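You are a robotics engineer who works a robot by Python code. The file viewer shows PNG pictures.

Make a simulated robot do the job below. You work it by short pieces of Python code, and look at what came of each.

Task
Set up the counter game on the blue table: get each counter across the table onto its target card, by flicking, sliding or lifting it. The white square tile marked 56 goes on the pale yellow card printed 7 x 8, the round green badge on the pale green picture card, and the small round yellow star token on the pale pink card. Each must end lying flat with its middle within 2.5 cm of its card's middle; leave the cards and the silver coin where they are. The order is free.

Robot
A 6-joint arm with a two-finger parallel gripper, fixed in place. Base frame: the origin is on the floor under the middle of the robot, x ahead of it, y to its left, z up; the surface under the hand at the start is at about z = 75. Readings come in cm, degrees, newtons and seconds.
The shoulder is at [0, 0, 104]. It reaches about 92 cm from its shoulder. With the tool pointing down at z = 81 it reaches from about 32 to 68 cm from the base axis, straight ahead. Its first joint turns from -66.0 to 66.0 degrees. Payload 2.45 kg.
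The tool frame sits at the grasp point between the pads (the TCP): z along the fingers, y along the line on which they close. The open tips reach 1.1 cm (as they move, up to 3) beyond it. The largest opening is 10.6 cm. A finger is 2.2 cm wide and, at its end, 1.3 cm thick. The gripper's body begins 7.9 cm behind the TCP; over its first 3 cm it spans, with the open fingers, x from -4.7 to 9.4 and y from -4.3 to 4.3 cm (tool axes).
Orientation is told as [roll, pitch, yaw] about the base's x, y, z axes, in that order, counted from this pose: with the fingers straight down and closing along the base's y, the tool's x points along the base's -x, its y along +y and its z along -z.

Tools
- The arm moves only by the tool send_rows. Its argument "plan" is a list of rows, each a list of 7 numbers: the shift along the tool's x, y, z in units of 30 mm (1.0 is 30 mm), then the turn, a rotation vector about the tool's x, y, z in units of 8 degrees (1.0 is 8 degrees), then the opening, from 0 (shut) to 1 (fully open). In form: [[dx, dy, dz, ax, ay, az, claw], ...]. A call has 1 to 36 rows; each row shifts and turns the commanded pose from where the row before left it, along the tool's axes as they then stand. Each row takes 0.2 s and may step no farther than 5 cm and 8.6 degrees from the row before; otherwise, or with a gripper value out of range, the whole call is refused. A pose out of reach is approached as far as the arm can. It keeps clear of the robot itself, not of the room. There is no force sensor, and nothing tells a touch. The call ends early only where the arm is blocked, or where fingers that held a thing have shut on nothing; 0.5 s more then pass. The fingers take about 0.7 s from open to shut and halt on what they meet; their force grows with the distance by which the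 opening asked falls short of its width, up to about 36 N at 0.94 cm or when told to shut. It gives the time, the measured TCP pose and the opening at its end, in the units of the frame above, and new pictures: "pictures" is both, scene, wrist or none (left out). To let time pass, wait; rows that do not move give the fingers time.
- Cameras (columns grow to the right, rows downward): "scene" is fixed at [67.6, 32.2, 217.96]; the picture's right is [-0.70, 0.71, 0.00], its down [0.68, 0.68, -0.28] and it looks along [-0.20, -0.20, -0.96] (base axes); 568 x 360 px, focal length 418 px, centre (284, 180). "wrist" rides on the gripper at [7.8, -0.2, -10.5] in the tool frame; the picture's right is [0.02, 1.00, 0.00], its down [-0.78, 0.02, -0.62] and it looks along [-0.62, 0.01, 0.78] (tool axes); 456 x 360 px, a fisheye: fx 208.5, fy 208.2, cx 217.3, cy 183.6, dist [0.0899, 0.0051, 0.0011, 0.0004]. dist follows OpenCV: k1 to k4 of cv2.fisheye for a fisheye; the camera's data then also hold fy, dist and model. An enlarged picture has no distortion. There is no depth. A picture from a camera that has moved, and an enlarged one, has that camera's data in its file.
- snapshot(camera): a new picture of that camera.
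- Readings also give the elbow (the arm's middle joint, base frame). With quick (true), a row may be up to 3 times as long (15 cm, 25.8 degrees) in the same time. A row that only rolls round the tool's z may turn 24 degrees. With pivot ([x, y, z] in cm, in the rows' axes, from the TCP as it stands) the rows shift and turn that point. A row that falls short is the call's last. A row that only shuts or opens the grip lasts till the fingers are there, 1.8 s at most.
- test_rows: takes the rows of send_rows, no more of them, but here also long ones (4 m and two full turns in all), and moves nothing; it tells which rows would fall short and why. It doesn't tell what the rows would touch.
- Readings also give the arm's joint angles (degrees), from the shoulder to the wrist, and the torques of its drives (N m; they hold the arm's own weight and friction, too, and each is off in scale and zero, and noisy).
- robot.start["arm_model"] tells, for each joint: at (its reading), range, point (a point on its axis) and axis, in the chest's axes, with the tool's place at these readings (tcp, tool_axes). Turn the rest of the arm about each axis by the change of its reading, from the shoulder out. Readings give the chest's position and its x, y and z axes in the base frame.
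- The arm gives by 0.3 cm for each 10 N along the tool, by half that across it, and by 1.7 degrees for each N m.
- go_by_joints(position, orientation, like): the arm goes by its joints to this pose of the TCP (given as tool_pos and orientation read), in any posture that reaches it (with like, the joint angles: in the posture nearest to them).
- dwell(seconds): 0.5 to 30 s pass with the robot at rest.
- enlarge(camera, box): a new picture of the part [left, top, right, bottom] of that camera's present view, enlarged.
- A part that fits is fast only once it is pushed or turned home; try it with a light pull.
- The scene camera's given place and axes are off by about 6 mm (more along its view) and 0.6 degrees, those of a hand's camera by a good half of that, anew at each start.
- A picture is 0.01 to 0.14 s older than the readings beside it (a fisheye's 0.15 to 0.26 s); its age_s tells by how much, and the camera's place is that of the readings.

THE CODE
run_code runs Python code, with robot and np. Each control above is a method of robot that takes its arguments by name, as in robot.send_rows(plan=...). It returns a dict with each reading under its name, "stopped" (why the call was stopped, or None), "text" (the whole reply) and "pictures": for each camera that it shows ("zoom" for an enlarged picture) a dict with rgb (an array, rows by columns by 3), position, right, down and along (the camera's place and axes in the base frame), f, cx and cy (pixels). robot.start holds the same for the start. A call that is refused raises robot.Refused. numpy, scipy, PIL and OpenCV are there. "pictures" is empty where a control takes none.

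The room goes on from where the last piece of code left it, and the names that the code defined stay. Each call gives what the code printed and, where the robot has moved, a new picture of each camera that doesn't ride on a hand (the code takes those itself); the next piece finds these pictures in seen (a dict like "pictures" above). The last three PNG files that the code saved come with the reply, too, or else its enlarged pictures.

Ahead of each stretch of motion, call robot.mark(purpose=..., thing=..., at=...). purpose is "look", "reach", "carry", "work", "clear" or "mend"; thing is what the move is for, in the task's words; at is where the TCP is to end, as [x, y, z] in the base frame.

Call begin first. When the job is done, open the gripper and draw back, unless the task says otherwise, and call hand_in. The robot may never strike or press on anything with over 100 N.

Request:
begin()

```text
The code runs in /workdir/runs/start0.
t: 0.0
tool_pos: [33.04, -18.55, 103.57]
orientation: [0.0, 0.0, 0.0]
width: 10.61
joint angles: [29.3, 1.1, 0.0, 108.4, 0.0, 90.0, -29.3]
joint torques: [1.13, -8.28, 0.01, -9.64, -0.08, 0.06, -0.05]
elbow: [0.67, -0.44, 135.01]
chest position: [-0.07, -0.0, 104.09]
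chest axes: [[1.0, 0.0, 0.0], [0.0, 1.0, 0.0], [0.0, 0.0, 1.0]]
at 0 s; pictures: scene
```

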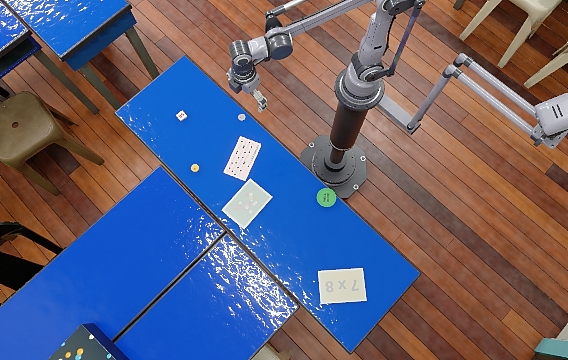

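```python
from PIL import Image
import json
s=robot.start
for k,v in s.items():
    if k!='pictures': print(k,v)
p=s['pictures']['scene']
print({k:v for k,v in p.items() if k!='rgb'})
r=robot.enlarge(camera='scene',box=[150,90,290,190])
z=r['pictures']['zoom']; print(z['rgb'].shape,{k:v for k,v in z.items() if k!='rgb'})
Image.fromarray(z['rgb']).save('a.png')
r=robot.enlarge(camera='scene',box=[205,150,385,320])
z=r['pictures']['zoom']
Image.fromarray(z['rgb']).save('b.png')
r=robot.snapshot(camera='wrist')
z=r['pictures']['wrist']; print({k:v for k,v in z.items() if k!='rgb'})
Image.fromarray(z['rgb']).save('c.png')
```

```text
stopped None
text t: 0.0
tool_pos: [33.04, -18.55, 103.57]
orientation: [0.0, 0.0, 0.0]
width: 10.61
joint angles: [29.3, 1.1, 0.0, 108.4, 0.0, 90.0, -29.3]
joint torques: [1.13, -8.28, 0.01, -9.64, -0.08, 0.06, -0.05]
elbow: [0.67, -0.44, 135.01]
chest position: [-0.07, -0.0, 104.09]
chest axes: [[1.0, 0.0, 0.0], [0.0, 1.0, 0.0], [0.0, 0.0, 1.0]]
t 0.0
tool_pos [33.04, -18.55, 103.57]
orientation [0.0, 0.0, 0.0]
width 10.61
joint angles [29.3, 1.1, 0.0, 108.4, 0.0, 90.0, -29.3]
joint torques [1.13, -8.28, 0.01, -9.64, -0.08, 0.06, -0.05]
elbow [0.67, -0.44, 135.01]
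chest position [-0.07, -0.0, 104.09]
chest axes [[1.0, 0.0, 0.0], [0.0, 1.0, 0.0], [0.0, 0.0, 1.0]]
arm_model {'at': [29.28, 1.1, 0.0, 108.37, -0.03, 89.98, -29.27], 'range': [[-64.0, 64.0], [-52.0, 84.0], [0.0, 0.0], [28.0, 167.0], [-164.0, 164.0], [-115.0, 115.0], [-172.0, 172.0]], 'point': [[0.0, 0.0, -11.5], [0.0, 0.0, 0.0], [0.16, -0.09, 9.36], [0.52, -0.29, 31.19], [24.36, -13.66, 22.12], [33.09, -18.55, 22.12], [33.09, -18.55, 15.72]], 'axis': [[0.0, 0.0, -1.0], [0.0, 0.0, 0.0], [0.0, 0.0, 0.0], [0.0, 0.0, 0.0], [0.8723, -0.489, 0.0], [0.489, 0.8723, -0.0005], [0.0001, -0.0006, -1.0]], 'slides': [False, False, False, False, False, False, False], 'tcp': [33.09, -18.56, -0.48], 'tool_axes': [[-1.0, 0.0002, -0.0001], [0.0002, 1.0, -0.0006], [0.0001, -0.0006, -1.0]]}
{'position': array([ 67.6 ,  32.2 , 217.96]), 'right': array([-0.7043,  0.7099,  0.    ]), 'down': array([ 0.6817,  0.6763, -0.2791]), 'along': array([-0.1982, -0.1966, -0.9602]), 'f': 418.2, 'cx': 284.0, 'cy': 180.0, 'age_s': 0.107}
(360, 568, 3) {'position': array([ 67.6 ,  32.2 , 217.96]), 'right': array([-0.7043,  0.7099,  0.    ]), 'down': array([ 0.6817,  0.6763, -0.2791]), 'along': array([-0.1982, -0.1966, -0.9602]), 'f': 1505.6, 'cx': 514.4, 'cy': 324.0, 'age_s': 0.107}
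{'position': array([ 25.32, -18.73, 113.97]), 'right': array([-2.360e-02,  9.998e-01,  5.000e-04]), 'down': array([0.7837, 0.0181, 0.6209]), 'along': array([ 0.6207,  0.015 , -0.7839]), 'f': 208.5, 'cx': 217.3, 'cy': 183.6, 'fy': 208.2, 'dist': array([0.0899, 0.0051, 0.0011, 0.0004]), 'model': 'fisheye', 'age_s': 0.22}
at 0 s; pictures: a.png, b.png, c.png
```

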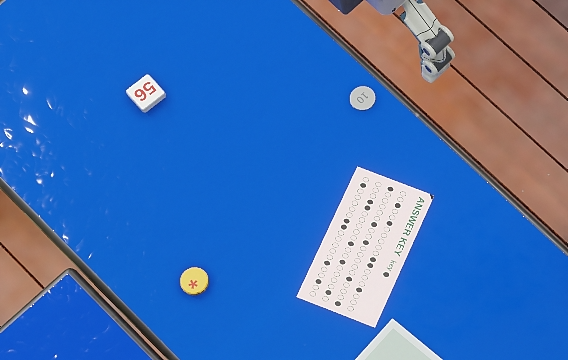

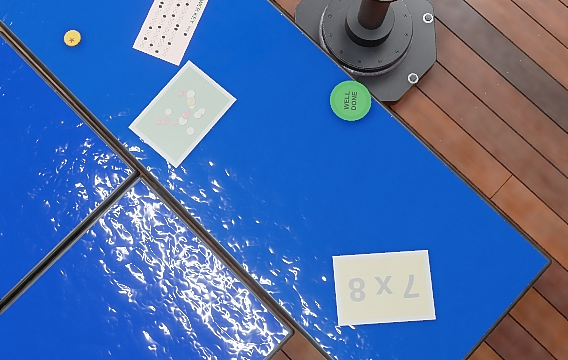

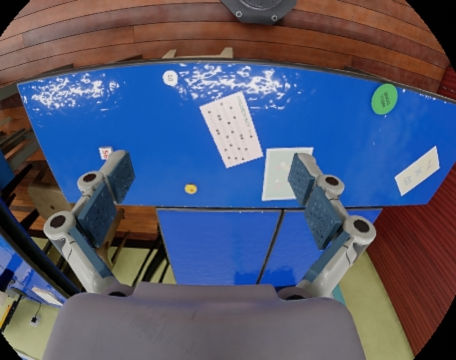

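```python
def ray(p,u,v):
    d=np.array(p['along'])+np.array(p['right'])*(u-p['cx'])/p['f']+np.array(p['down'])*(v-p['cy'])/p.get('fy',p['f'])
    return np.array(p['position']),d
def hit(p,u,v,z=75):
    o,d=ray(p,u,v); return o+d*(z-o[2])/d[2]
def proj(p,X):
    d=np.array(X,float)-p['position']
    R=np.array([p['right'],p['down'],p['along']]).T
    c=np.linalg.solve(R,d)
    return np.array([p['cx']+p['f']*c[0]/c[2],p['cy']+p.get('fy',p['f'])*c[1]/c[2]])
def zoom(cam,u,v,w):
    W,H=(568,360) if cam=='scene' else (456,360)
    h=w*H/W
    return robot.enlarge(camera=cam,box=[u-w/2,v-h/2,u+w/2,v+h/2])['pictures']['zoom']
Z={}
for n,(u,v) in dict(tile=(181,116),star=(195,168),badge=(326,198),coin=(241,117)).items():
    Z[n]=zoom('scene',u,v,50)
    print(n,Z[n]['f'],Z[n]['rgb'].shape,hit(p,u,v))
im=np.vstack([np.hstack([Z['tile']['rgb'],Z['star']['rgb']]),np.hstack([Z['badge']['rgb'],Z['coin']['rgb']])])
Image.fromarray(im).save('a.png')
W={}
for n,(u,v) in dict(tile=(106,153),star=(191,189),badge=(384,99),coin=(170,78)).items():
    W[n]=zoom('wrist',u,v,60)
    print(n,{k:v for k,v in W[n].items() if k!='rgb'})
im=np.vstack([np.hstack([W['tile']['rgb'],W['star']['rgb']]),np.hstack([W['badge']['rgb'],W['coin']['rgb']])])
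Image.fromarray(im).save('b.png')
```

```text
tile 4750.9 (360, 568, 3) [ 47.49018494 -41.80406903  75.        ]
star 4750.9 (360, 568, 3) [ 57.40952939 -22.91331928  75.        ]
badge 4750.9 (360, 568, 3) [32.36900694 18.05485188 75.        ]
coin 4750.9 (360, 568, 3) [ 32.02517723 -25.63994475  75.        ]
tile {'position': array([ 25.32, -18.73, 113.97]), 'right': array([-2.360e-02,  9.998e-01,  5.000e-04]), 'down': array([0.7837, 0.0181, 0.6209]), 'along': array([ 0.6207,  0.015 , -0.7839]), 'f': 1222.5, 'cx': 950.9, 'cy': 431.7, 'age_s': 0.22}
star {'position': array([ 25.32, -18.73, 113.97]), 'right': array([-2.360e-02,  9.998e-01,  5.000e-04]), 'down': array([0.7837, 0.0181, 0.6209]), 'along': array([ 0.6207,  0.015 , -0.7839]), 'f': 1552.5, 'cx': 428.3, 'cy': 186.2, 'age_s': 0.22}
badge {'position': array([ 25.32, -18.73, 113.97]), 'right': array([-2.360e-02,  9.998e-01,  5.000e-04]), 'down': array([0.7837, 0.0181, 0.6209]), 'along': array([ 0.6207,  0.015 , -0.7839]), 'f': 799.5, 'cx': -599.8, 'cy': 652.6, 'age_s': 0.22}
coin {'position': array([ 25.32, -18.73, 113.97]), 'right': array([-2.360e-02,  9.998e-01,  5.000e-04]), 'down': array([0.7837, 0.0181, 0.6209]), 'along': array([ 0.6207,  0.015 , -0.7839]), 'f': 1346.0, 'cx': 571.7, 'cy': 982.8, 'age_s': 0.22}
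at 0 s; pictures: a.png, b.png
```

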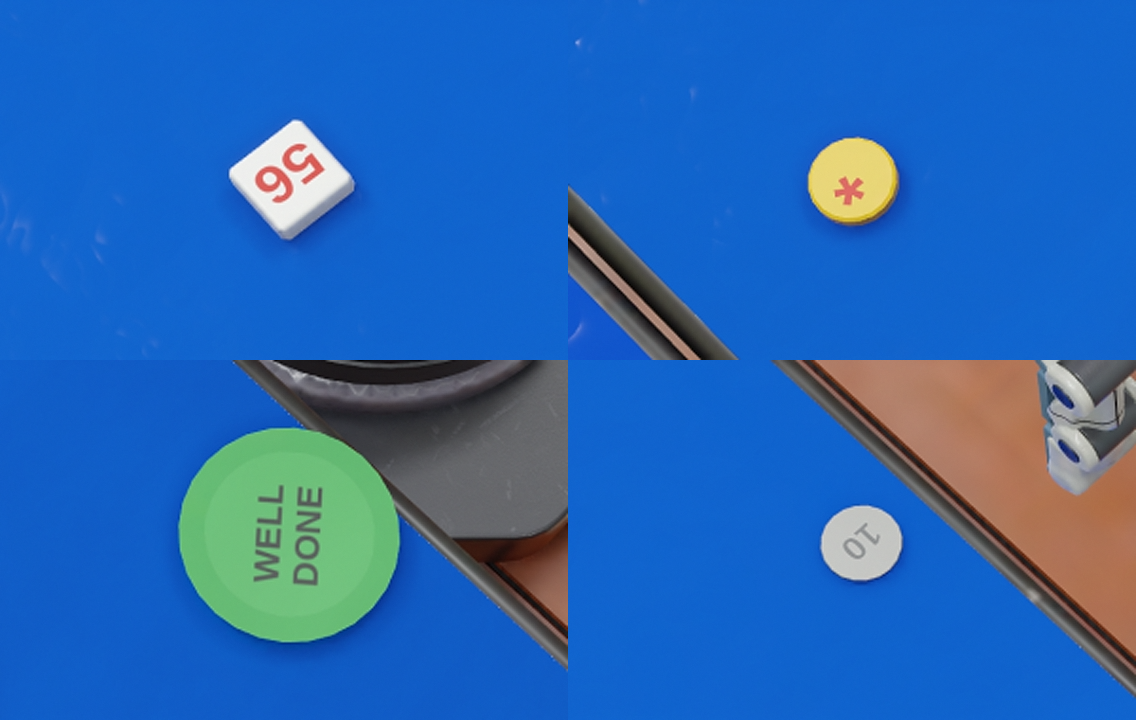

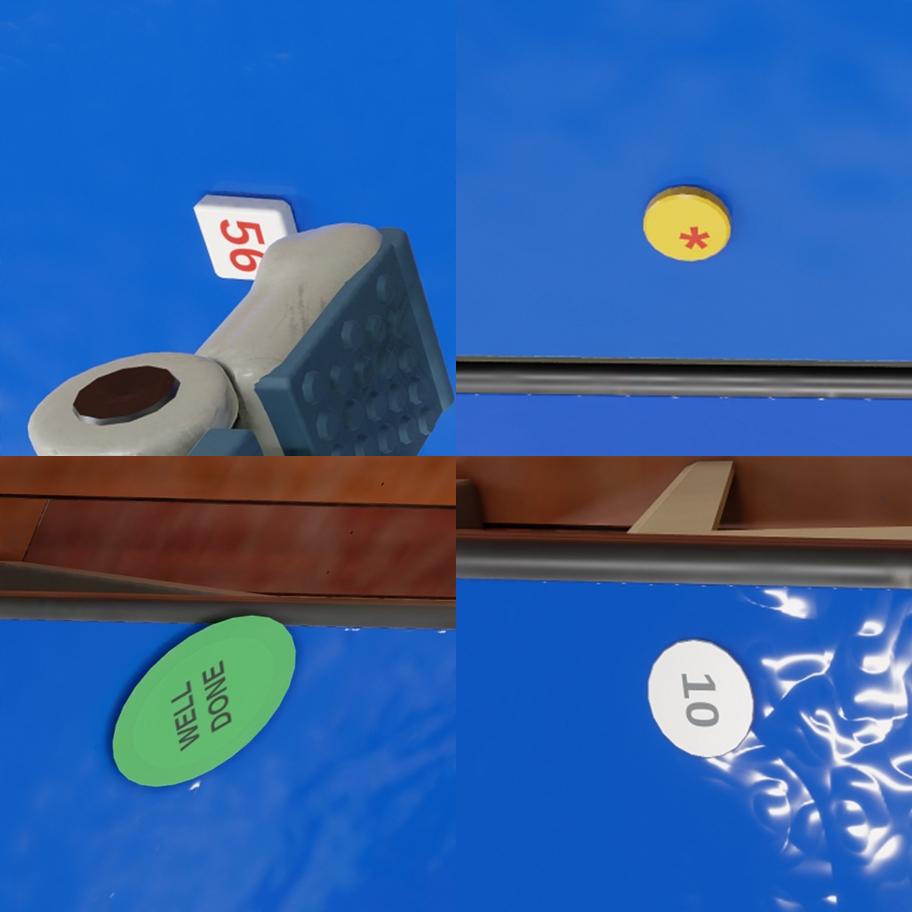

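```python
import cv2
def tri(obs):
    A=np.zeros((3,3));b=np.zeros(3)
    for pp,u,v in obs:
        o,d=ray(pp,u,v); d=d/np.linalg.norm(d); M=np.eye(3)-np.outer(d,d); A+=M;b+=M@o
    X=np.linalg.solve(A,b)
    res=[]
    for pp,u,v in obs:
        o,d=ray(pp,u,v); d=d/np.linalg.norm(d); res.append(np.linalg.norm(np.cross(X-o,d)))
    return X.round(2),np.round(res,2)
print('star',tri([(Z['star'],284,178),(W['star'],231,227)]))
print('coin',tri([(Z['coin'],293,182),(W['coin'],245,242)]))
print('badge',tri([(Z['badge'],289,175),(W['badge'],204,245)]))
for n,(a,b) in dict(star=((284,178),(231,227)),coin=((293,182),(245,242)),badge=((289,175),(204,245))).items():
    print(n,hit(Z[n],*a,75.5),hit(W[n],*b,75.5))
print([hit(Z['tile'],*c,76).round(2) for c in [(297,118),(353,177),(285,230),(227,172)]])
print([hit(W['tile'],*c,76).round(2) for c in [(192,204),(281,208),(216,278)]])
print('badge d',np.linalg.norm(hit(Z['badge'],179,175,76)-hit(Z['badge'],399,175,76)))
print('star d',np.linalg.norm(hit(Z['star'],240,178,76)-hit(Z['star'],329,178,76)))
for n,(u,v) in dict(pink=(242,158),green=(247,203),yellow=(342,286)).items():
    Z[n]=zoom('scene',u,v,95)
for n,(u,v) in dict(pink=(231,129),green=(288,173),yellow=(417,171)).items():
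    W[n]=zoom('wrist',u,v,110 if n!='yellow' else 76)
Image.fromarray(np.hstack([Z[n]['rgb'] for n in ['pink','green','yellow']])).save('a.png')
print([W[n]['rgb'].shape for n in ['pink','green','yellow']])
Image.fromarray(np.vstack([W[n]['rgb'] for n in ['pink','green','yellow']])).save('b.png')
```

```text
star (array([ 57.53, -23.67,  75.13]), array([0.73, 0.73]))
coin (array([ 31.9 , -26.45,  74.14]), array([0.74, 0.74]))
badge (array([32.22, 17.89, 74.28]), array([0.26, 0.26]))
star [ 57.39992633 -22.76774242  75.5       ] [ 57.60835062 -24.32195962  75.5       ]
coin [ 31.99183487 -25.17752475  75.5       ] [ 31.98719595 -26.85057804  75.5       ]
badge [32.26888362 18.10477987 75.5       ] [32.22495617 16.62747313 75.5       ]
[array([ 45.87, -42.65,  76.  ]), array([ 45.98, -39.77,  76.  ]), array([ 48.78, -39.93,  76.  ]), array([ 48.75, -42.82,  76.  ])]
[array([ 45.97, -44.43,  76.  ]), array([ 46.05, -41.41,  76.  ]), array([ 48.94, -44.64,  76.  ])]
badge d 6.763656018664859
star d 2.793238629458066
[(456, 456, 3), (456, 456, 3), (456, 456, 3)]
at 0 s; pictures: a.png, b.png
```

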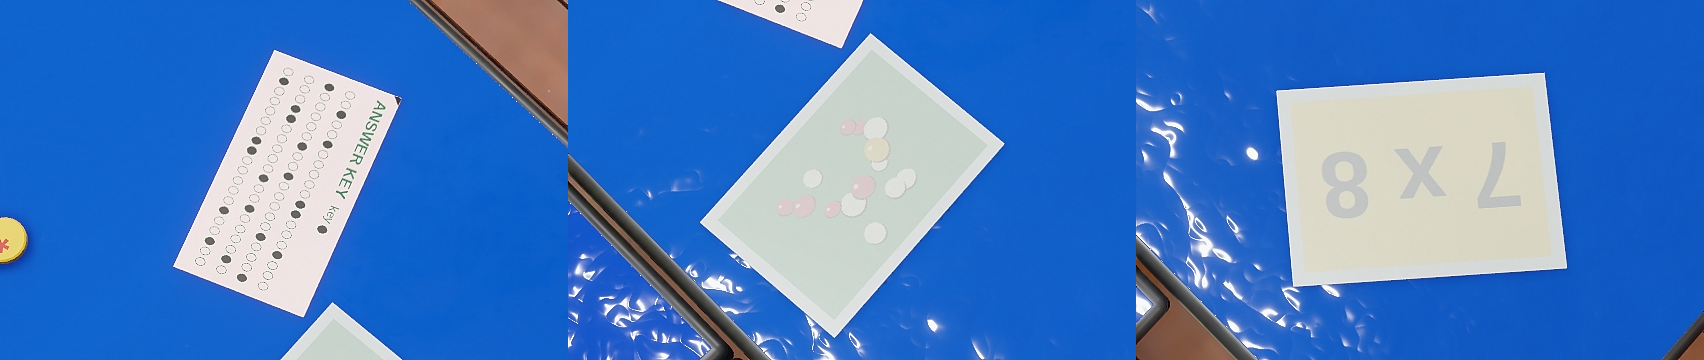

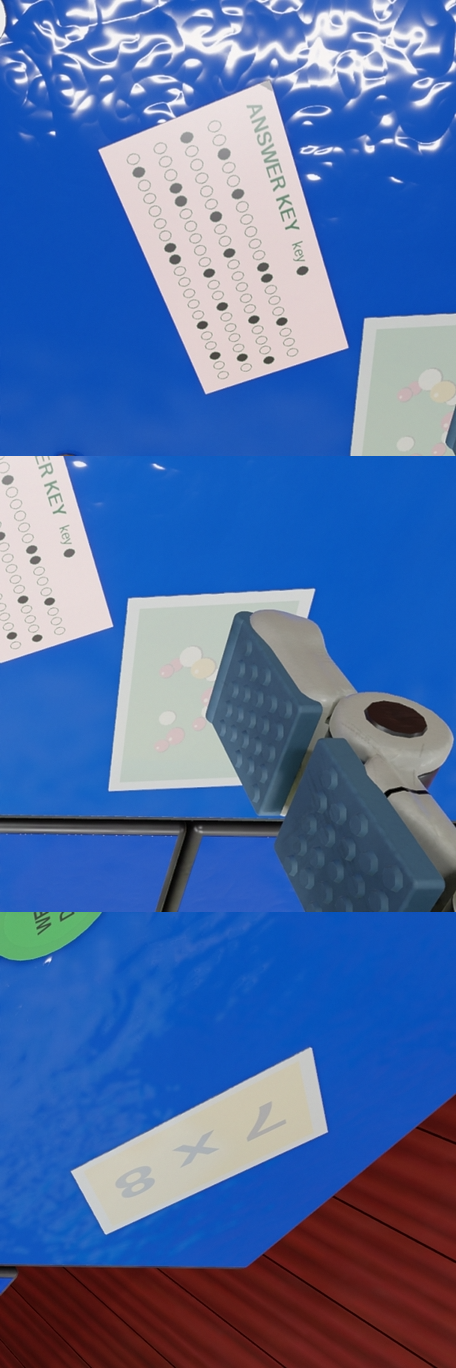

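```python
SC=dict(pink=[(274.5,50),(403,98),(304,317),(173,266)],
 green=[(870.5-568,33),(1004.5-568,144),(835-568,337),(700-568,222)],
 yellow=[(1276.5-1136,90.5),(1544.5-1136,72.5),(1567-1136,268),(1294-1136,286.5)])
WC=dict(pink=[(99,149),(271,81),(348,348),(205.5,394)],
 green=[(128,599-456),(315.5,589-456),None,(108.5,791-456)],
 yellow=[(71,1171-912),(312,1047-912),(328,1132-912),(106,1234-912)])
for n in SC:
    print(n)
    P=np.array([hit(Z[n],*c,75) for c in SC[n]]); print(P.round(2),P.mean(0))
    for a,b in zip(SC[n],WC[n]):
        if b: print('  ',hit(W[n],*b,75).round(2),tri([(Z[n],*a),(W[n],*b)]))
a=zoom('wrist',384,99,40); b=zoom('wrist',115,175,90); c=zoom('wrist',310,175,90)
Image.fromarray(np.hstack([a['rgb'],b['rgb'],c['rgb']])).save('a.png')
FL,FR=b,c
for k in (b,c): print({kk:v for kk,v in k.items() if kk!='rgb'})
Image.fromarray(zoom('scene',250,80,110)['rgb']).resize((1136,720)).save('b.png')
```

```text
pink
[[ 37.49 -20.21  75.  ]
 [ 34.13 -12.36  75.  ]
 [ 48.02  -6.59  75.  ]
 [ 51.34 -14.46  75.  ]] [ 42.74616632 -13.40400359  75.        ]
   [ 37.69 -21.77  75.  ] (array([ 37.6 , -21.22,  74.07]), array([0.71, 0.71]))
   [ 34.48 -13.87  75.  ] (array([ 34.3 , -13.24,  73.79]), array([0.67, 0.67]))
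   [48.33 -8.11 75.  ] (array([48.31, -7.38, 74.23]), array([0.7, 0.7]))
   [ 51.63 -15.96  75.  ] (array([ 51.57, -15.31,  74.45]), array([0.72, 0.72]))
green
[[46.18 -6.06 75.  ]
 [45.35  4.44 75.  ]
 [60.28  5.63 75.  ]
 [61.16 -4.84 75.  ]] [53.2454603  -0.20975422 75.        ]
   [46.47 -7.53 75.  ] (array([46.46, -6.81, 74.19]), array([0.66, 0.66]))
   [45.58  3.05 75.  ] (array([45.63,  3.9 , 74.12]), array([0.55, 0.55]))
   [61.53 -6.26 75.  ] (array([61.48, -5.58, 74.54]), array([0.69, 0.69]))
yellow
[[52.61 33.37 75.  ]
 [41.3  43.36 75.  ]
 [48.3  51.27 75.  ]
 [59.57 41.29 75.  ]] [50.4441951  42.32144823 75.        ]
   [52.74 31.93 75.  ] (array([52.9 , 33.14, 74.28]), array([0.43, 0.43]))
   [41.43 41.92 75.  ] (array([41.47, 43.29, 74.26]), array([0.32, 0.32]))
   [48.46 49.88 75.  ] (array([48.54, 51.2 , 74.39]), array([0.35, 0.35]))
   [59.71 39.9  75.  ] (array([59.9 , 41.09, 74.41]), array([0.44, 0.44]))
{'position': array([ 25.32, -18.73, 113.97]), 'right': array([-2.360e-02,  9.998e-01,  5.000e-04]), 'down': array([0.7837, 0.0181, 0.6209]), 'along': array([ 0.6207,  0.015 , -0.7839]), 'f': 852.3, 'cx': 694.5, 'cy': 268.9, 'age_s': 0.22}
{'position': array([ 25.32, -18.73, 113.97]), 'right': array([-2.360e-02,  9.998e-01,  5.000e-04]), 'down': array([0.7837, 0.0181, 0.6209]), 'along': array([ 0.6207,  0.015 , -0.7839]), 'f': 882.5, 'cx': -204.5, 'cy': 269.6, 'age_s': 0.22}
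at 0 s; pictures: a.png, b.png
```

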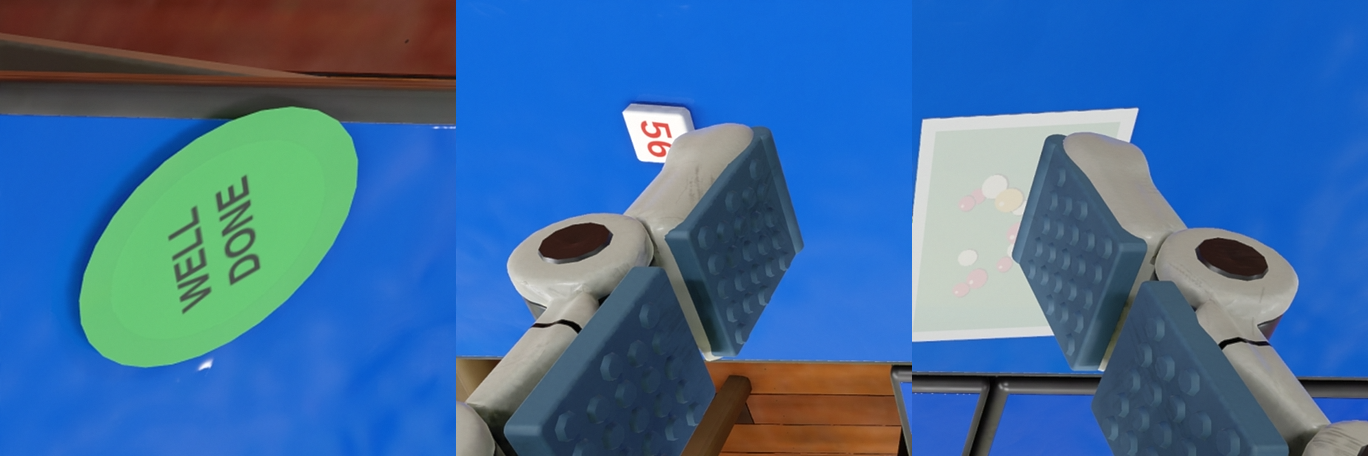

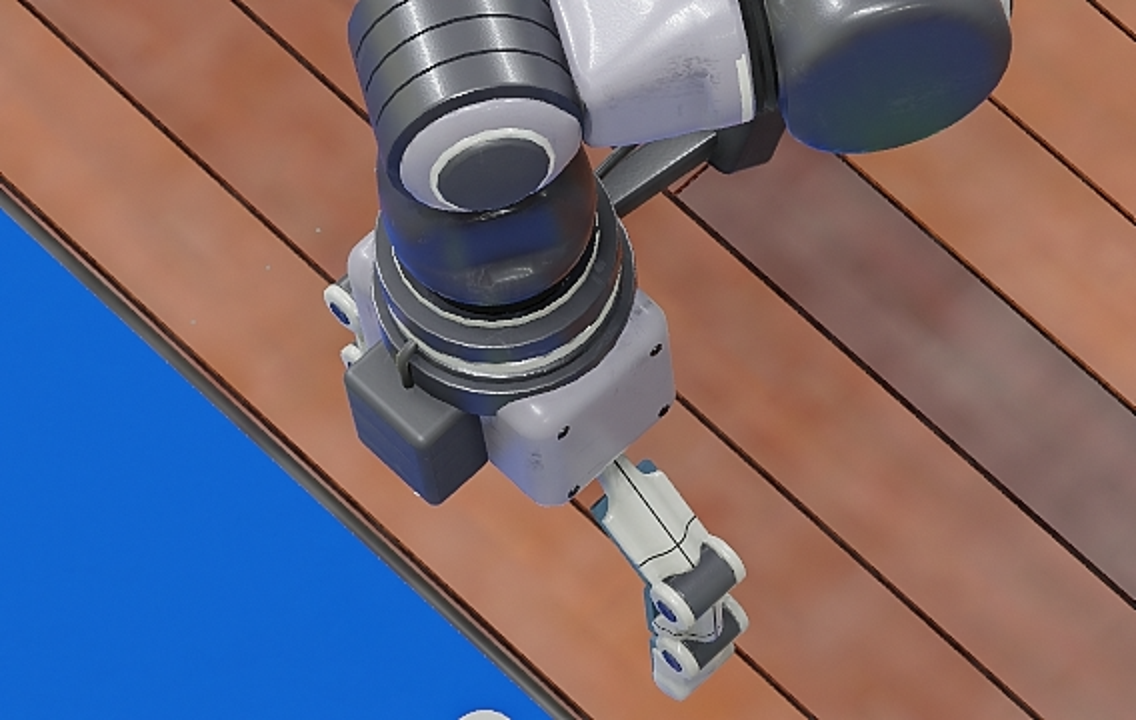

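```python
from scipy.spatial.transform import Rotation as Rot
from scipy.optimize import least_squares
def adj(pp,x):
    q=dict(pp); R=Rot.from_rotvec(np.radians(x[3:6])).as_matrix()
    q['position']=pp['position']+x[:3]
    for k in('right','down','along'): q[k]=R@pp[k]
    return q
def res(x):
    r=[]
    for n in SC:
        for a,b in zip(SC[n],WC[n]):
            if b: r+=list((hit(adj(Z[n],x),*a,x[6])-hit(W[n],*b,x[6]))[:2]/0.05)
    r+=list(x[:3]/0.7)+list(x[3:6]/0.6)+[(x[6]-75)/1.0]
    return np.array(r)
sol=least_squares(res,np.r_[np.zeros(6),75]); xs=sol.x; print(xs.round(2),np.abs(sol.fun).max())
Wb=zoom('wrist',384,99,40); Zb=zoom('scene',326,198,40)
def enh(im):
    g=im.astype(float); 
    m=(g[...,1]>g[...,2]+30)&(g[...,1]>g[...,0]+30)
    v=cv2.GaussianBlur(g.sum(2),(0,0),1); lo,hi=np.percentile(v[m],[20,99.5])
    return np.clip((v-lo+10)/(hi-lo+10)*255,0,255).astype(np.uint8),m
e1,m1=enh(Wb['rgb']); e2,m2=enh(Zb['rgb'])
Image.fromarray(np.hstack([e1,np.vstack([e2,np.zeros((96,568),np.uint8)])])).resize((1536,684)).save('a.png')
def outline(m):
    cs,_=cv2.findContours(m.astype(np.uint8),cv2.RETR_EXTERNAL,cv2.CHAIN_APPROX_NONE)
    return max(cs,key=cv2.contourArea)[:,0,:]
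def circ(P):
    A=np.c_[2*P[:,:2],np.ones(len(P))]; s=np.linalg.lstsq(A,(P[:,:2]**2).sum(1),rcond=None)[0]
    r=np.sqrt(s[2]+s[0]**2+s[1]**2); return s[:2].round(2),round(r,2),np.std(np.linalg.norm(P[:,:2]-s[:2],axis=1)).round(3)
for dz in (0,0.3,0.6,0.9,1.2):
    print(dz,circ(np.array([hit(Wb,*c,xs[6]+dz) for c in outline(m1)])),circ(np.array([hit(adj(Zb,xs),*c,xs[6]+dz) for c in outline(m2)])))
T=np.array(robot.start['tool_pos'])
for l,r_ in [((768-456,128),(1047-912,137)),((803-456,246),(1013-912,256)),((735-456,355),(1078-912,368))]:
    o,d1=ray(FL,*l); o,d2=ray(FR,*r_)
    t=np.linalg.lstsq(np.c_[-d1,d2],np.array([0,10.61,0]),rcond=None)[0]
    print(o+d1*t[0]-T,o+d2*t[1]-T)
```

```text
[-3.000e-02 -3.300e-01  1.000e-01 -3.900e-01 -1.000e-01  2.000e-01
  7.497e+01] 1.9274501182634651
0 (array([32.51, 17.11]), np.float64(3.41), np.float64(0.015)) (array([32.33, 16.61]), np.float64(3.4), np.float64(0.014))
0.3 (array([32.45, 16.83]), np.float64(3.39), np.float64(0.015)) (array([32.4 , 16.64]), np.float64(3.39), np.float64(0.014))
0.6 (array([32.4 , 16.56]), np.float64(3.36), np.float64(0.015)) (array([32.47, 16.67]), np.float64(3.38), np.float64(0.014))
0.9 (array([32.34, 16.28]), np.float64(3.34), np.float64(0.015)) (array([32.55, 16.7 ]), np.float64(3.37), np.float64(0.014))
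1.2 (array([32.28, 16.01]), np.float64(3.31), np.float64(0.015)) (array([32.62, 16.73]), np.float64(3.37), np.float64(0.014))
[-1.37114737 -5.70579452 -0.82107116] [-1.39385304  4.90414141 -0.83388642]
[ 0.80746647 -5.68229984 -0.80805524] [ 0.77952881  4.92758424 -0.82925424]
[ 0.54166059 -5.64513271  2.02168171] [0.50373967 4.96460119 1.98446237]
at 0 s; pictures: a.png
```

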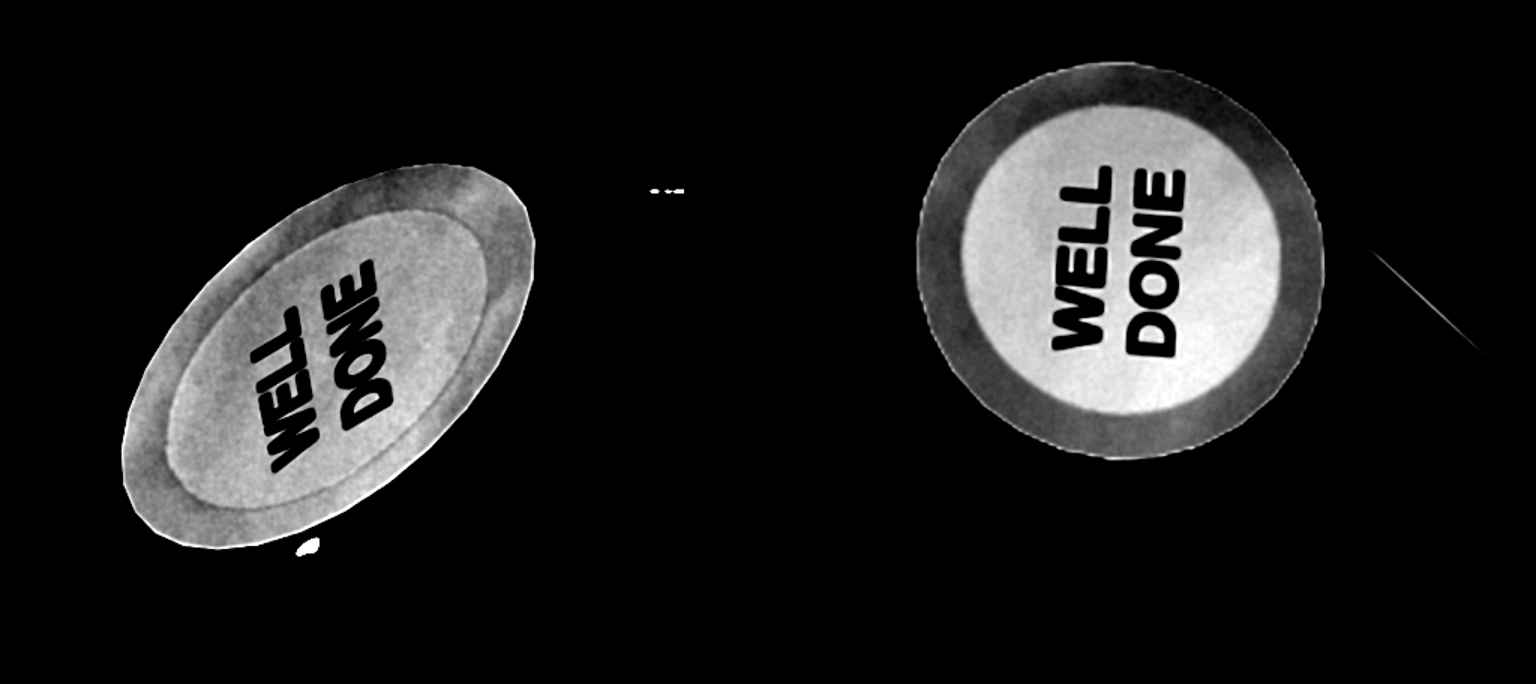

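```python
R0=np.diag([-1.,1,-1])
def Rt(yaw): return Rot.from_euler('z',yaw,degrees=True).as_matrix()@R0
cmd=dict(p=np.array(robot.start['tool_pos'],float),yaw=0.0,g=1.0)
def bez(P,n=400):
    P=np.array(P,float); t=np.linspace(0,1,n)[:,None,None]; Q=np.repeat(P[None],n,0)
    while Q.shape[1]>1: Q=Q[:,:-1]*(1-t)+Q[:,1:]*t
    return Q[:,0]
def make(ctrl,yaw=None,g=None,vmax=4.2,nmin=3,span=(0,1),gspan=None,start=None):
    c=start or cmd
    yaw=c['yaw'] if yaw is None else yaw; g=c['g'] if g is None else g
    C=bez([c['p']]+list(ctrl)); s=np.r_[0,np.cumsum(np.linalg.norm(np.diff(C,axis=0),axis=1))]; L=s[-1]
    n=nmin
    while True:
        k=np.arange(n)+0.5; w=np.minimum(1,np.minimum(k,n-k)/3.0); w/=w.sum()
        f=np.cumsum(w); fy=np.clip((f-span[0])/(span[1]-span[0]),0,1)
        if w.max()*L<=vmax and np.abs(np.diff(np.r_[0,fy])).max()*abs(yaw-c['yaw'])<=8: break
        n+=1
    gs=gspan or span; fg=np.clip((f-gs[0])/(gs[1]-gs[0]),0,1)
    rows=[];pp=c['p'].copy();y=c['yaw']
    for i in range(n):
        q=np.array([np.interp(f[i]*L,s,C[:,j]) for j in range(3)]); y2=c['yaw']+(yaw-c['yaw'])*fy[i]
        d=Rt(y).T@(q-pp)/3
        rows.append([*map(float,d),0.,0.,float(-(y2-y)/8),float(np.clip(c['g']+(g-c['g'])*fg[i],0,1))]); pp=q;y=y2
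    return rows,dict(p=pp,yaw=y,g=g)
def send(rows,end,pictures=None):
    global cmd,last
    last=robot.send_rows(plan=rows,**({'pictures':pictures} if pictures else {}))
    cmd=end; print(last['text'],'| stopped:',last['stopped'],'| cmd',cmd); return last
rows,end=make([[50,-22.5,100],[57.9,-23.9,92],[57.9,-23.9,83]],g=0.45)
print(len(rows),robot.test_rows(plan=rows)['text'])
# reach checks only
for tgt in ([47.8,-42.6,77.8],[47.8,-42.6,86],[50.9,41.3,77.8],[50.9,41.3,88],[32.7,17,77.3],[32.7,17,86]):
    d=R0.T@(np.array(tgt)-cmd['p'])/3
    print(tgt,robot.test_rows(plan=[[-4,0,0,0,0,0,1],[d[0]+4,d[1],d[2],0,0,0,1]])['text'])
```

```text
12 every row is in reach
[47.8, -42.6, 77.8] every row is in reach
[47.8, -42.6, 86] every row is in reach
[50.9, 41.3, 77.8] every row is in reach
[50.9, 41.3, 88] every row is in reach
[32.7, 17, 77.3] every row is in reach
[32.7, 17, 86] every row is in reach
at 0 s; pictures: scene
```

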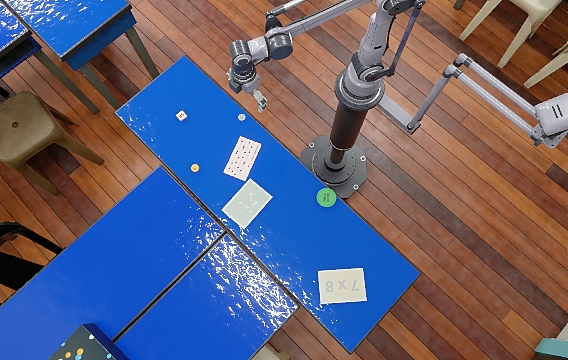

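```python
robot.mark(purpose='reach',thing='small round yellow star token',at=[57.9,-23.9,78.0])
send(rows,end)
w=robot.snapshot(camera='wrist')['pictures']['wrist']; w1=w
Image.fromarray(w['rgb']).resize((912,720)).save('a.png')
A1=zoom('wrist',215,145,130); Image.fromarray(A1['rgb']).resize((912,912)).save('b.png')
T1=np.array(last['tool_pos']); print({k:v for k,v in A1.items() if k!='rgb'})
```

```text
t: 2.9
tool_pos: [58.02, -23.91, 82.97]
orientation: [0.0, -0.1, 0.0]
width: 4.86
joint angles: [22.5, 60.8, 0.0, 118.3, 0.0, 89.8, -22.5]
joint torques: [0.89, -17.93, 0.09, -9.33, -0.07, 0.03, -0.01]
elbow: [25.33, -10.26, 119.18]
joints allow a turn about the tool's z of: [190.0, -150.0]
chest position: [-0.07, -0.0, 104.09]
chest axes: [[1.0, 0.0, 0.0], [0.0, 1.0, 0.0], [0.0, 0.0, 1.0]] | stopped: None | cmd {'p': array([ 57.9, -23.9,  83. ]), 'yaw': np.float64(0.0), 'g': 0.45}
{'position': array([ 50.06, -23.98,  93.41]), 'right': array([-1.970e-02,  9.998e-01,  2.000e-04]), 'down': array([0.7817, 0.0153, 0.6235]), 'along': array([ 0.6234,  0.0124, -0.7819]), 'f': 681.0, 'cx': 236.4, 'cy': 364.7, 'age_s': 0.212}
at 3 s; pictures: scene, a.png, b.png
```

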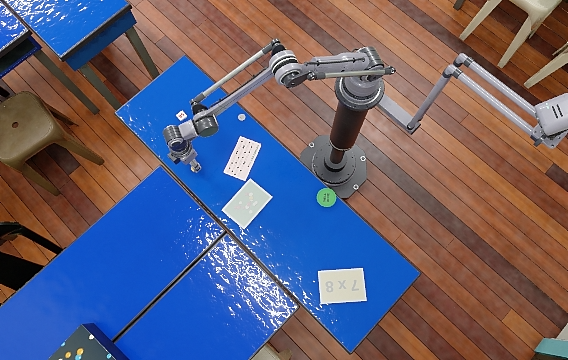

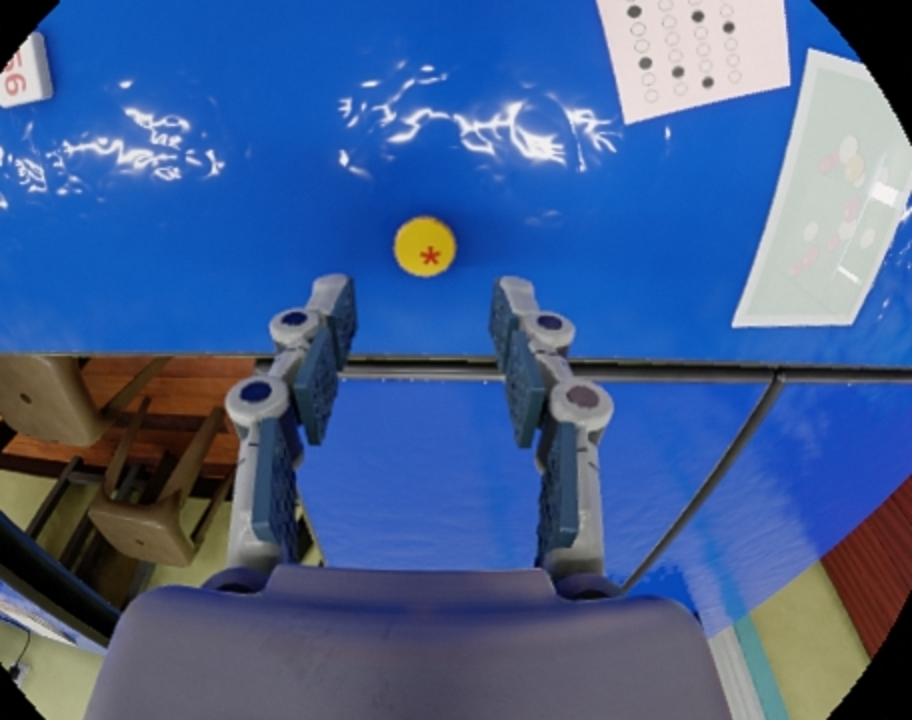

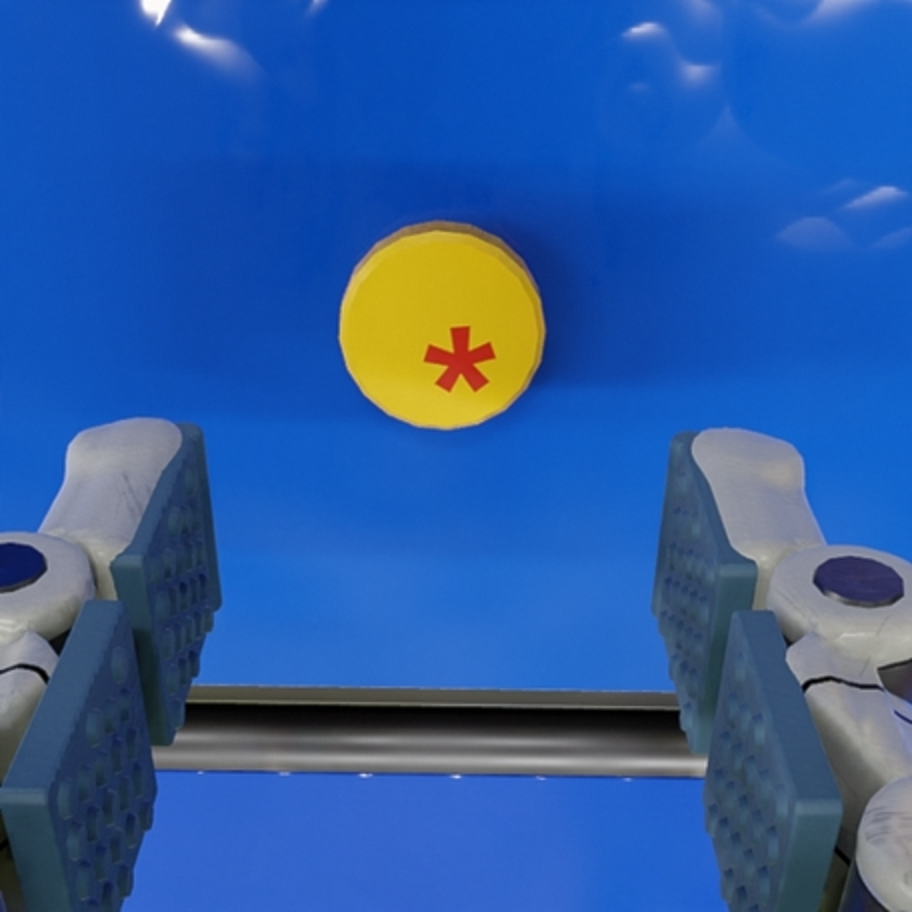

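```python
def tips(A,pairs,wd,T,yaw=0):
    ax=Rt(yaw)[:,1]
    for l,r_ in pairs:
        o,d1=ray(A,*l); o,d2=ray(A,*r_)
        t=np.linalg.lstsq(np.c_[-d1,d2],ax*wd,rcond=None)[0]
        print((o+d1*t[0]-T).round(2),(o+d2*t[1]-T).round(2))
tips(A1,[((203/2,428/2),(672/2,436/2)),((221/2,605/2),(652/2,610/2))],4.86,T1)
print('asterisk',tri([(A1,460/2,360/2),(W['star'],694-456,238)]), tri([(A1,460/2,360/2),(W['star'],694-456,238),(adj(Z['star'],xs),849-568,190)]))
for z in (75.5,75.7): print(hit(A1,443/2,330/2,z), np.linalg.norm(hit(A1,339/2,328/2,z)-hit(A1,546/2,328/2,z)))
B1=zoom('wrist',355,55,110); C1=zoom('wrist',395,150,80); D1=zoom('wrist',25,35,50)
Image.fromarray(np.hstack([B1['rgb'],C1['rgb'],D1['rgb']])).save('a.png')
```

```text
[-1.56 -2.73 -2.52] [-1.56  2.13 -2.52]
[ 0.56 -2.74 -2.42] [ 0.54  2.12 -2.43]
asterisk (array([ 57.53, -24.02,  76.15]), array([0.02, 0.02])) (array([ 58.02, -24.07,  75.42]), array([0.17, 0.11, 0.08]))
[ 57.38558799 -24.23919551  75.5       ] 2.8187770759194977
[ 57.30378355 -24.23630109  75.7       ] 2.7872999449767955
at 3 s; pictures: a.png
```

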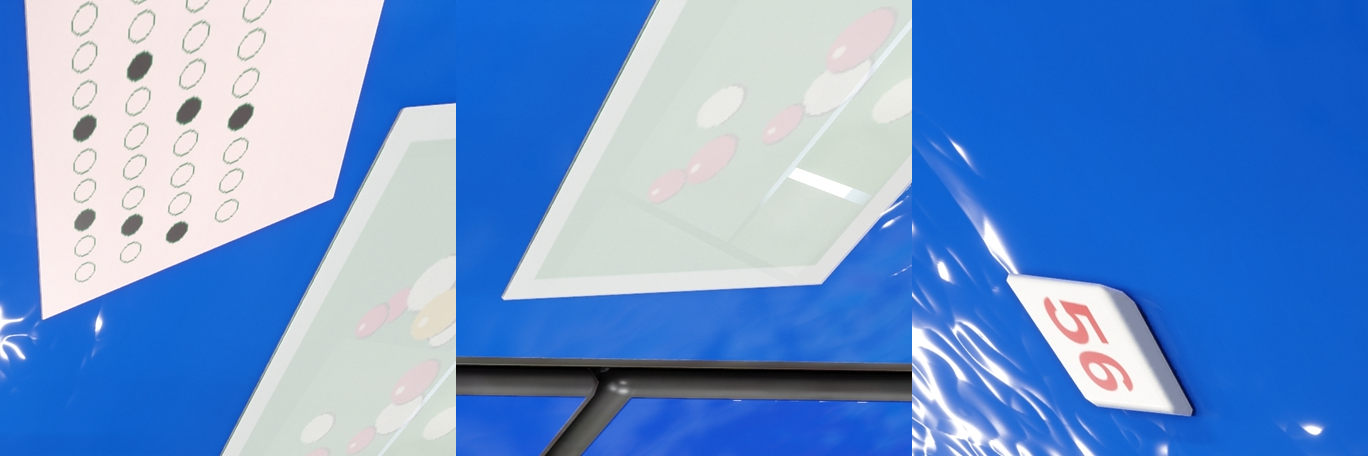

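```python
obs=[('pink',3,B1,(43,320)),('pink',2,B1,(333.5,198)),('green',0,B1,(402,107.5)),('green',3,C1,(503-456,299.5)),('green',2,C1,(822-456,284))]
for n,i,P,c in obs:
    print(n,i,hit(P,*c,75).round(2), hit(adj(Z[n],xs),*SC[n][i],75).round(2), tri([(P,*c),(W[n],*WC[n][i])]) if WC[n][i] else None)
def res2(x):
    xs_,xw,zt,e0,e1=x[:6],x[6:12],x[12],x[13:19],x[19:25]
    r=[]
    for n in SC:
        for a,b in zip(SC[n],WC[n]):
            if b: r+=list((hit(adj(Z[n],xs_),*a,zt)-hit(adj(W[n],xw+e0),*b,zt))[:2]/0.06)
    for n,i,P,c in obs:
        r+=list((hit(adj(Z[n],xs_),*SC[n][i],zt)-hit(adj(P,xw+e1),*c,zt))[:2]/0.06)
    r+=list(xs_[:3]/0.7)+list(xs_[3:]/0.5)+list(xw[:3]/0.3)+list(xw[3:]/0.3)+[(zt-75)/1.0]
    for e in (e0,e1): r+=list(e[:3]/0.05)+list(e[3:]/0.1)
    return np.array(r)
s2=least_squares(res2,np.r_[xs[:6],np.zeros(6),75,np.zeros(12)]); print(s2.x.round(2),np.abs(s2.fun).max())
cov=np.linalg.inv(s2.jac.T@s2.jac); print('table minus cam z offset',s2.x[12]-s2.x[8],np.sqrt(cov[12,12]+cov[8,8]-2*cov[8,12]))
x=s2.x
print(tri([(adj(A1,x[6:12]+x[19:25]),460/2,360/2),(adj(W['star'],x[6:12]+x[13:19]),694-456,238),(adj(Z['star'],x[:6]),849-568,190)]))
tips(adj(A1,x[6:12]+x[19:25]),[((203/2,428/2),(672/2,436/2)),((221/2,605/2),(652/2,610/2))],4.86,T1)
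print(hit(adj(A1,x[6:12]+x[19:25]),443/2,330/2,x[12]+0.55))
# tile thickness
for z in (75,75.4,75.8,76): print(z,hit(D1,1173-912,413,z).round(2),hit(D1,1192-912,415,z).round(2),hit(D1,1008-912,276,z).round(2))
```

```text
pink 3 [ 51.39 -15.82  75.  ] [ 51.67 -15.94  75.  ] (array([ 51.36, -15.99,  75.4 ]), array([0., 0.]))
pink 2 [48.09 -7.92 75.  ] [48.32 -8.05 75.  ] (array([48.12, -8.21, 75.34]), array([0.01, 0.01]))
green 0 [46.22 -7.42 75.  ] [46.48 -7.52 75.  ] (array([46.29, -7.64, 75.29]), array([0.03, 0.03]))
green 3 [61.32 -6.11 75.  ] [61.49 -6.25 75.  ] (array([61.17, -6.39, 75.33]), array([0.04, 0.04]))
green 2 [60.49  4.51 75.  ] [60.58  4.26 75.  ] None
[-1.600e-01 -6.800e-01 -3.900e-01 -3.200e-01 -6.000e-02  1.000e-01
  3.000e-02  1.300e-01  5.000e-02  3.000e-02  5.000e-02 -4.000e-02
  7.529e+01 -2.000e-02  0.000e+00  0.000e+00  3.000e-02  0.000e+00
 -2.000e-02  2.000e-02  0.000e+00 -0.000e+00 -2.000e-02  0.000e+00
  1.000e-02] 1.6539911044941866
table minus cam z offset 75.24327653396075 0.11754435680002762
(array([ 57.81, -23.91,  75.74]), array([0.06, 0.05, 0.03]))
[-1.53 -2.61 -2.48] [-1.53  2.25 -2.48]
[ 0.59 -2.61 -2.38] [ 0.57  2.25 -2.4 ]
[ 57.2920587  -24.10937981  75.83859635]
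75 [ 48.81 -42.62  75.  ] [ 48.86 -41.93  75.  ] [ 45.6  -45.25  75.  ]
75.4 [ 48.84 -42.21  75.4 ] [ 48.88 -41.54  75.4 ] [ 45.7  -44.79  75.4 ]
75.8 [ 48.87 -41.81  75.8 ] [ 48.91 -41.15  75.8 ] [ 45.79 -44.33  75.8 ]
76 [ 48.88 -41.6   76.  ] [ 48.92 -40.95  76.  ] [ 45.84 -44.1   76.  ]
at 3 s; pictures: none, as the robot has not moved
```

```python
robot.mark(purpose='reach',thing='small round yellow star token',at=[57.68,-23.94,78.07])
rows,end=make([[57.68,-23.94,80.5],[57.68,-23.94,78.07]],vmax=2,nmin=4)
rows.append([0,0,0,0,0,0,0.45])
rows.append([0,0,0,0,0,0,0.19]); end['g']=0.19
send(rows,end)
A2=zoom('wrist',215,160,110); Image.fromarray(A2['rgb']).resize((912,912)).save('b.png')
```

```text
t: 4.8
tool_pos: [57.54, -24.0, 78.05]
orientation: [0.0, -0.1, 0.0]
width: 2.77
joint angles: [22.6, 66.0, 0.0, 123.9, 0.0, 89.8, -22.5]
joint torques: [1.19, -18.66, 0.06, -8.82, -0.08, 0.03, -0.04]
elbow: [26.28, -10.7, 116.49]
joints allow a turn about the tool's z of: [190.0, -150.0]
chest position: [-0.07, -0.0, 104.09]
chest axes: [[1.0, 0.0, 0.0], [0.0, 1.0, 0.0], [0.0, 0.0, 1.0]] | stopped: None | cmd {'p': array([ 57.68, -23.94,  78.07]), 'yaw': np.float64(0.0), 'g': 0.19}
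at 5 s; pictures: scene, b.png
```

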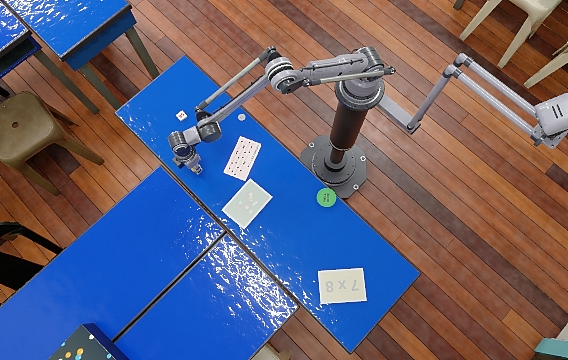

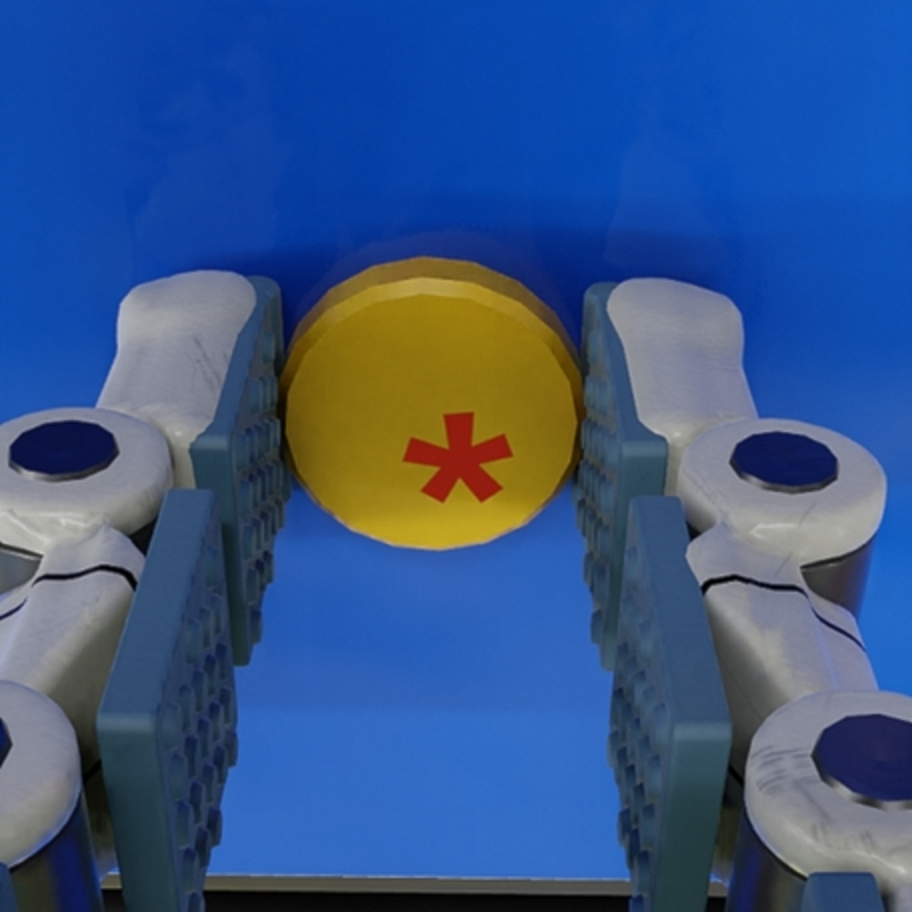

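```python
xS=x[:6].copy(); zt=x[12]
CC={n:np.mean([hit(adj(Z[n],xS),*c,zt) for c in SC[n]],0) for n in SC}; print(CC)
off=np.array([0.35,0.18,0])
t=CC['pink']+off; t[2]=78.2
robot.mark(purpose='carry',thing='small round yellow star token',at=[float(v) for v in t.round(2)])
c=cmd['p']
rows,end=make([[c[0],c[1],83.5],[t[0],t[1],85],[t[0],t[1],81],t],vmax=3)
send(rows,end)
w=robot.snapshot(camera='wrist')['pictures']['wrist']
Image.fromarray(w['rgb']).resize((912,720)).save('a.png')
A3=zoom('wrist',215,160,110); Image.fromarray(A3['rgb']).resize((912,912)).save('b.png')
```

```text
{'pink': array([ 42.88772649, -14.79628129,  75.28859635]), 'green': array([53.3392907 , -1.61083371, 75.28859635]), 'yellow': array([50.50638974, 40.74801332, 75.28859635])}
t: 7.3
tool_pos: [43.34, -14.69, 78.06]
orientation: [0.0, -0.1, 0.0]
width: 2.65
joint angles: [18.7, 44.8, 0.0, 151.8, 0.0, 89.8, -18.6]
joint torques: [1.28, -13.72, 0.06, -6.25, -0.09, 0.01, -0.02]
elbow: [20.95, -7.03, 126.47]
joints allow a turn about the tool's z of: [190.0, -150.0]
chest position: [-0.07, -0.0, 104.09]
chest axes: [[1.0, 0.0, 0.0], [0.0, 1.0, 0.0], [0.0, 0.0, 1.0]] | stopped: None | cmd {'p': array([ 43.23772649, -14.61628129,  78.2       ]), 'yaw': np.float64(0.0), 'g': 0.19}
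at 7 s; pictures: scene, a.png, b.png
```

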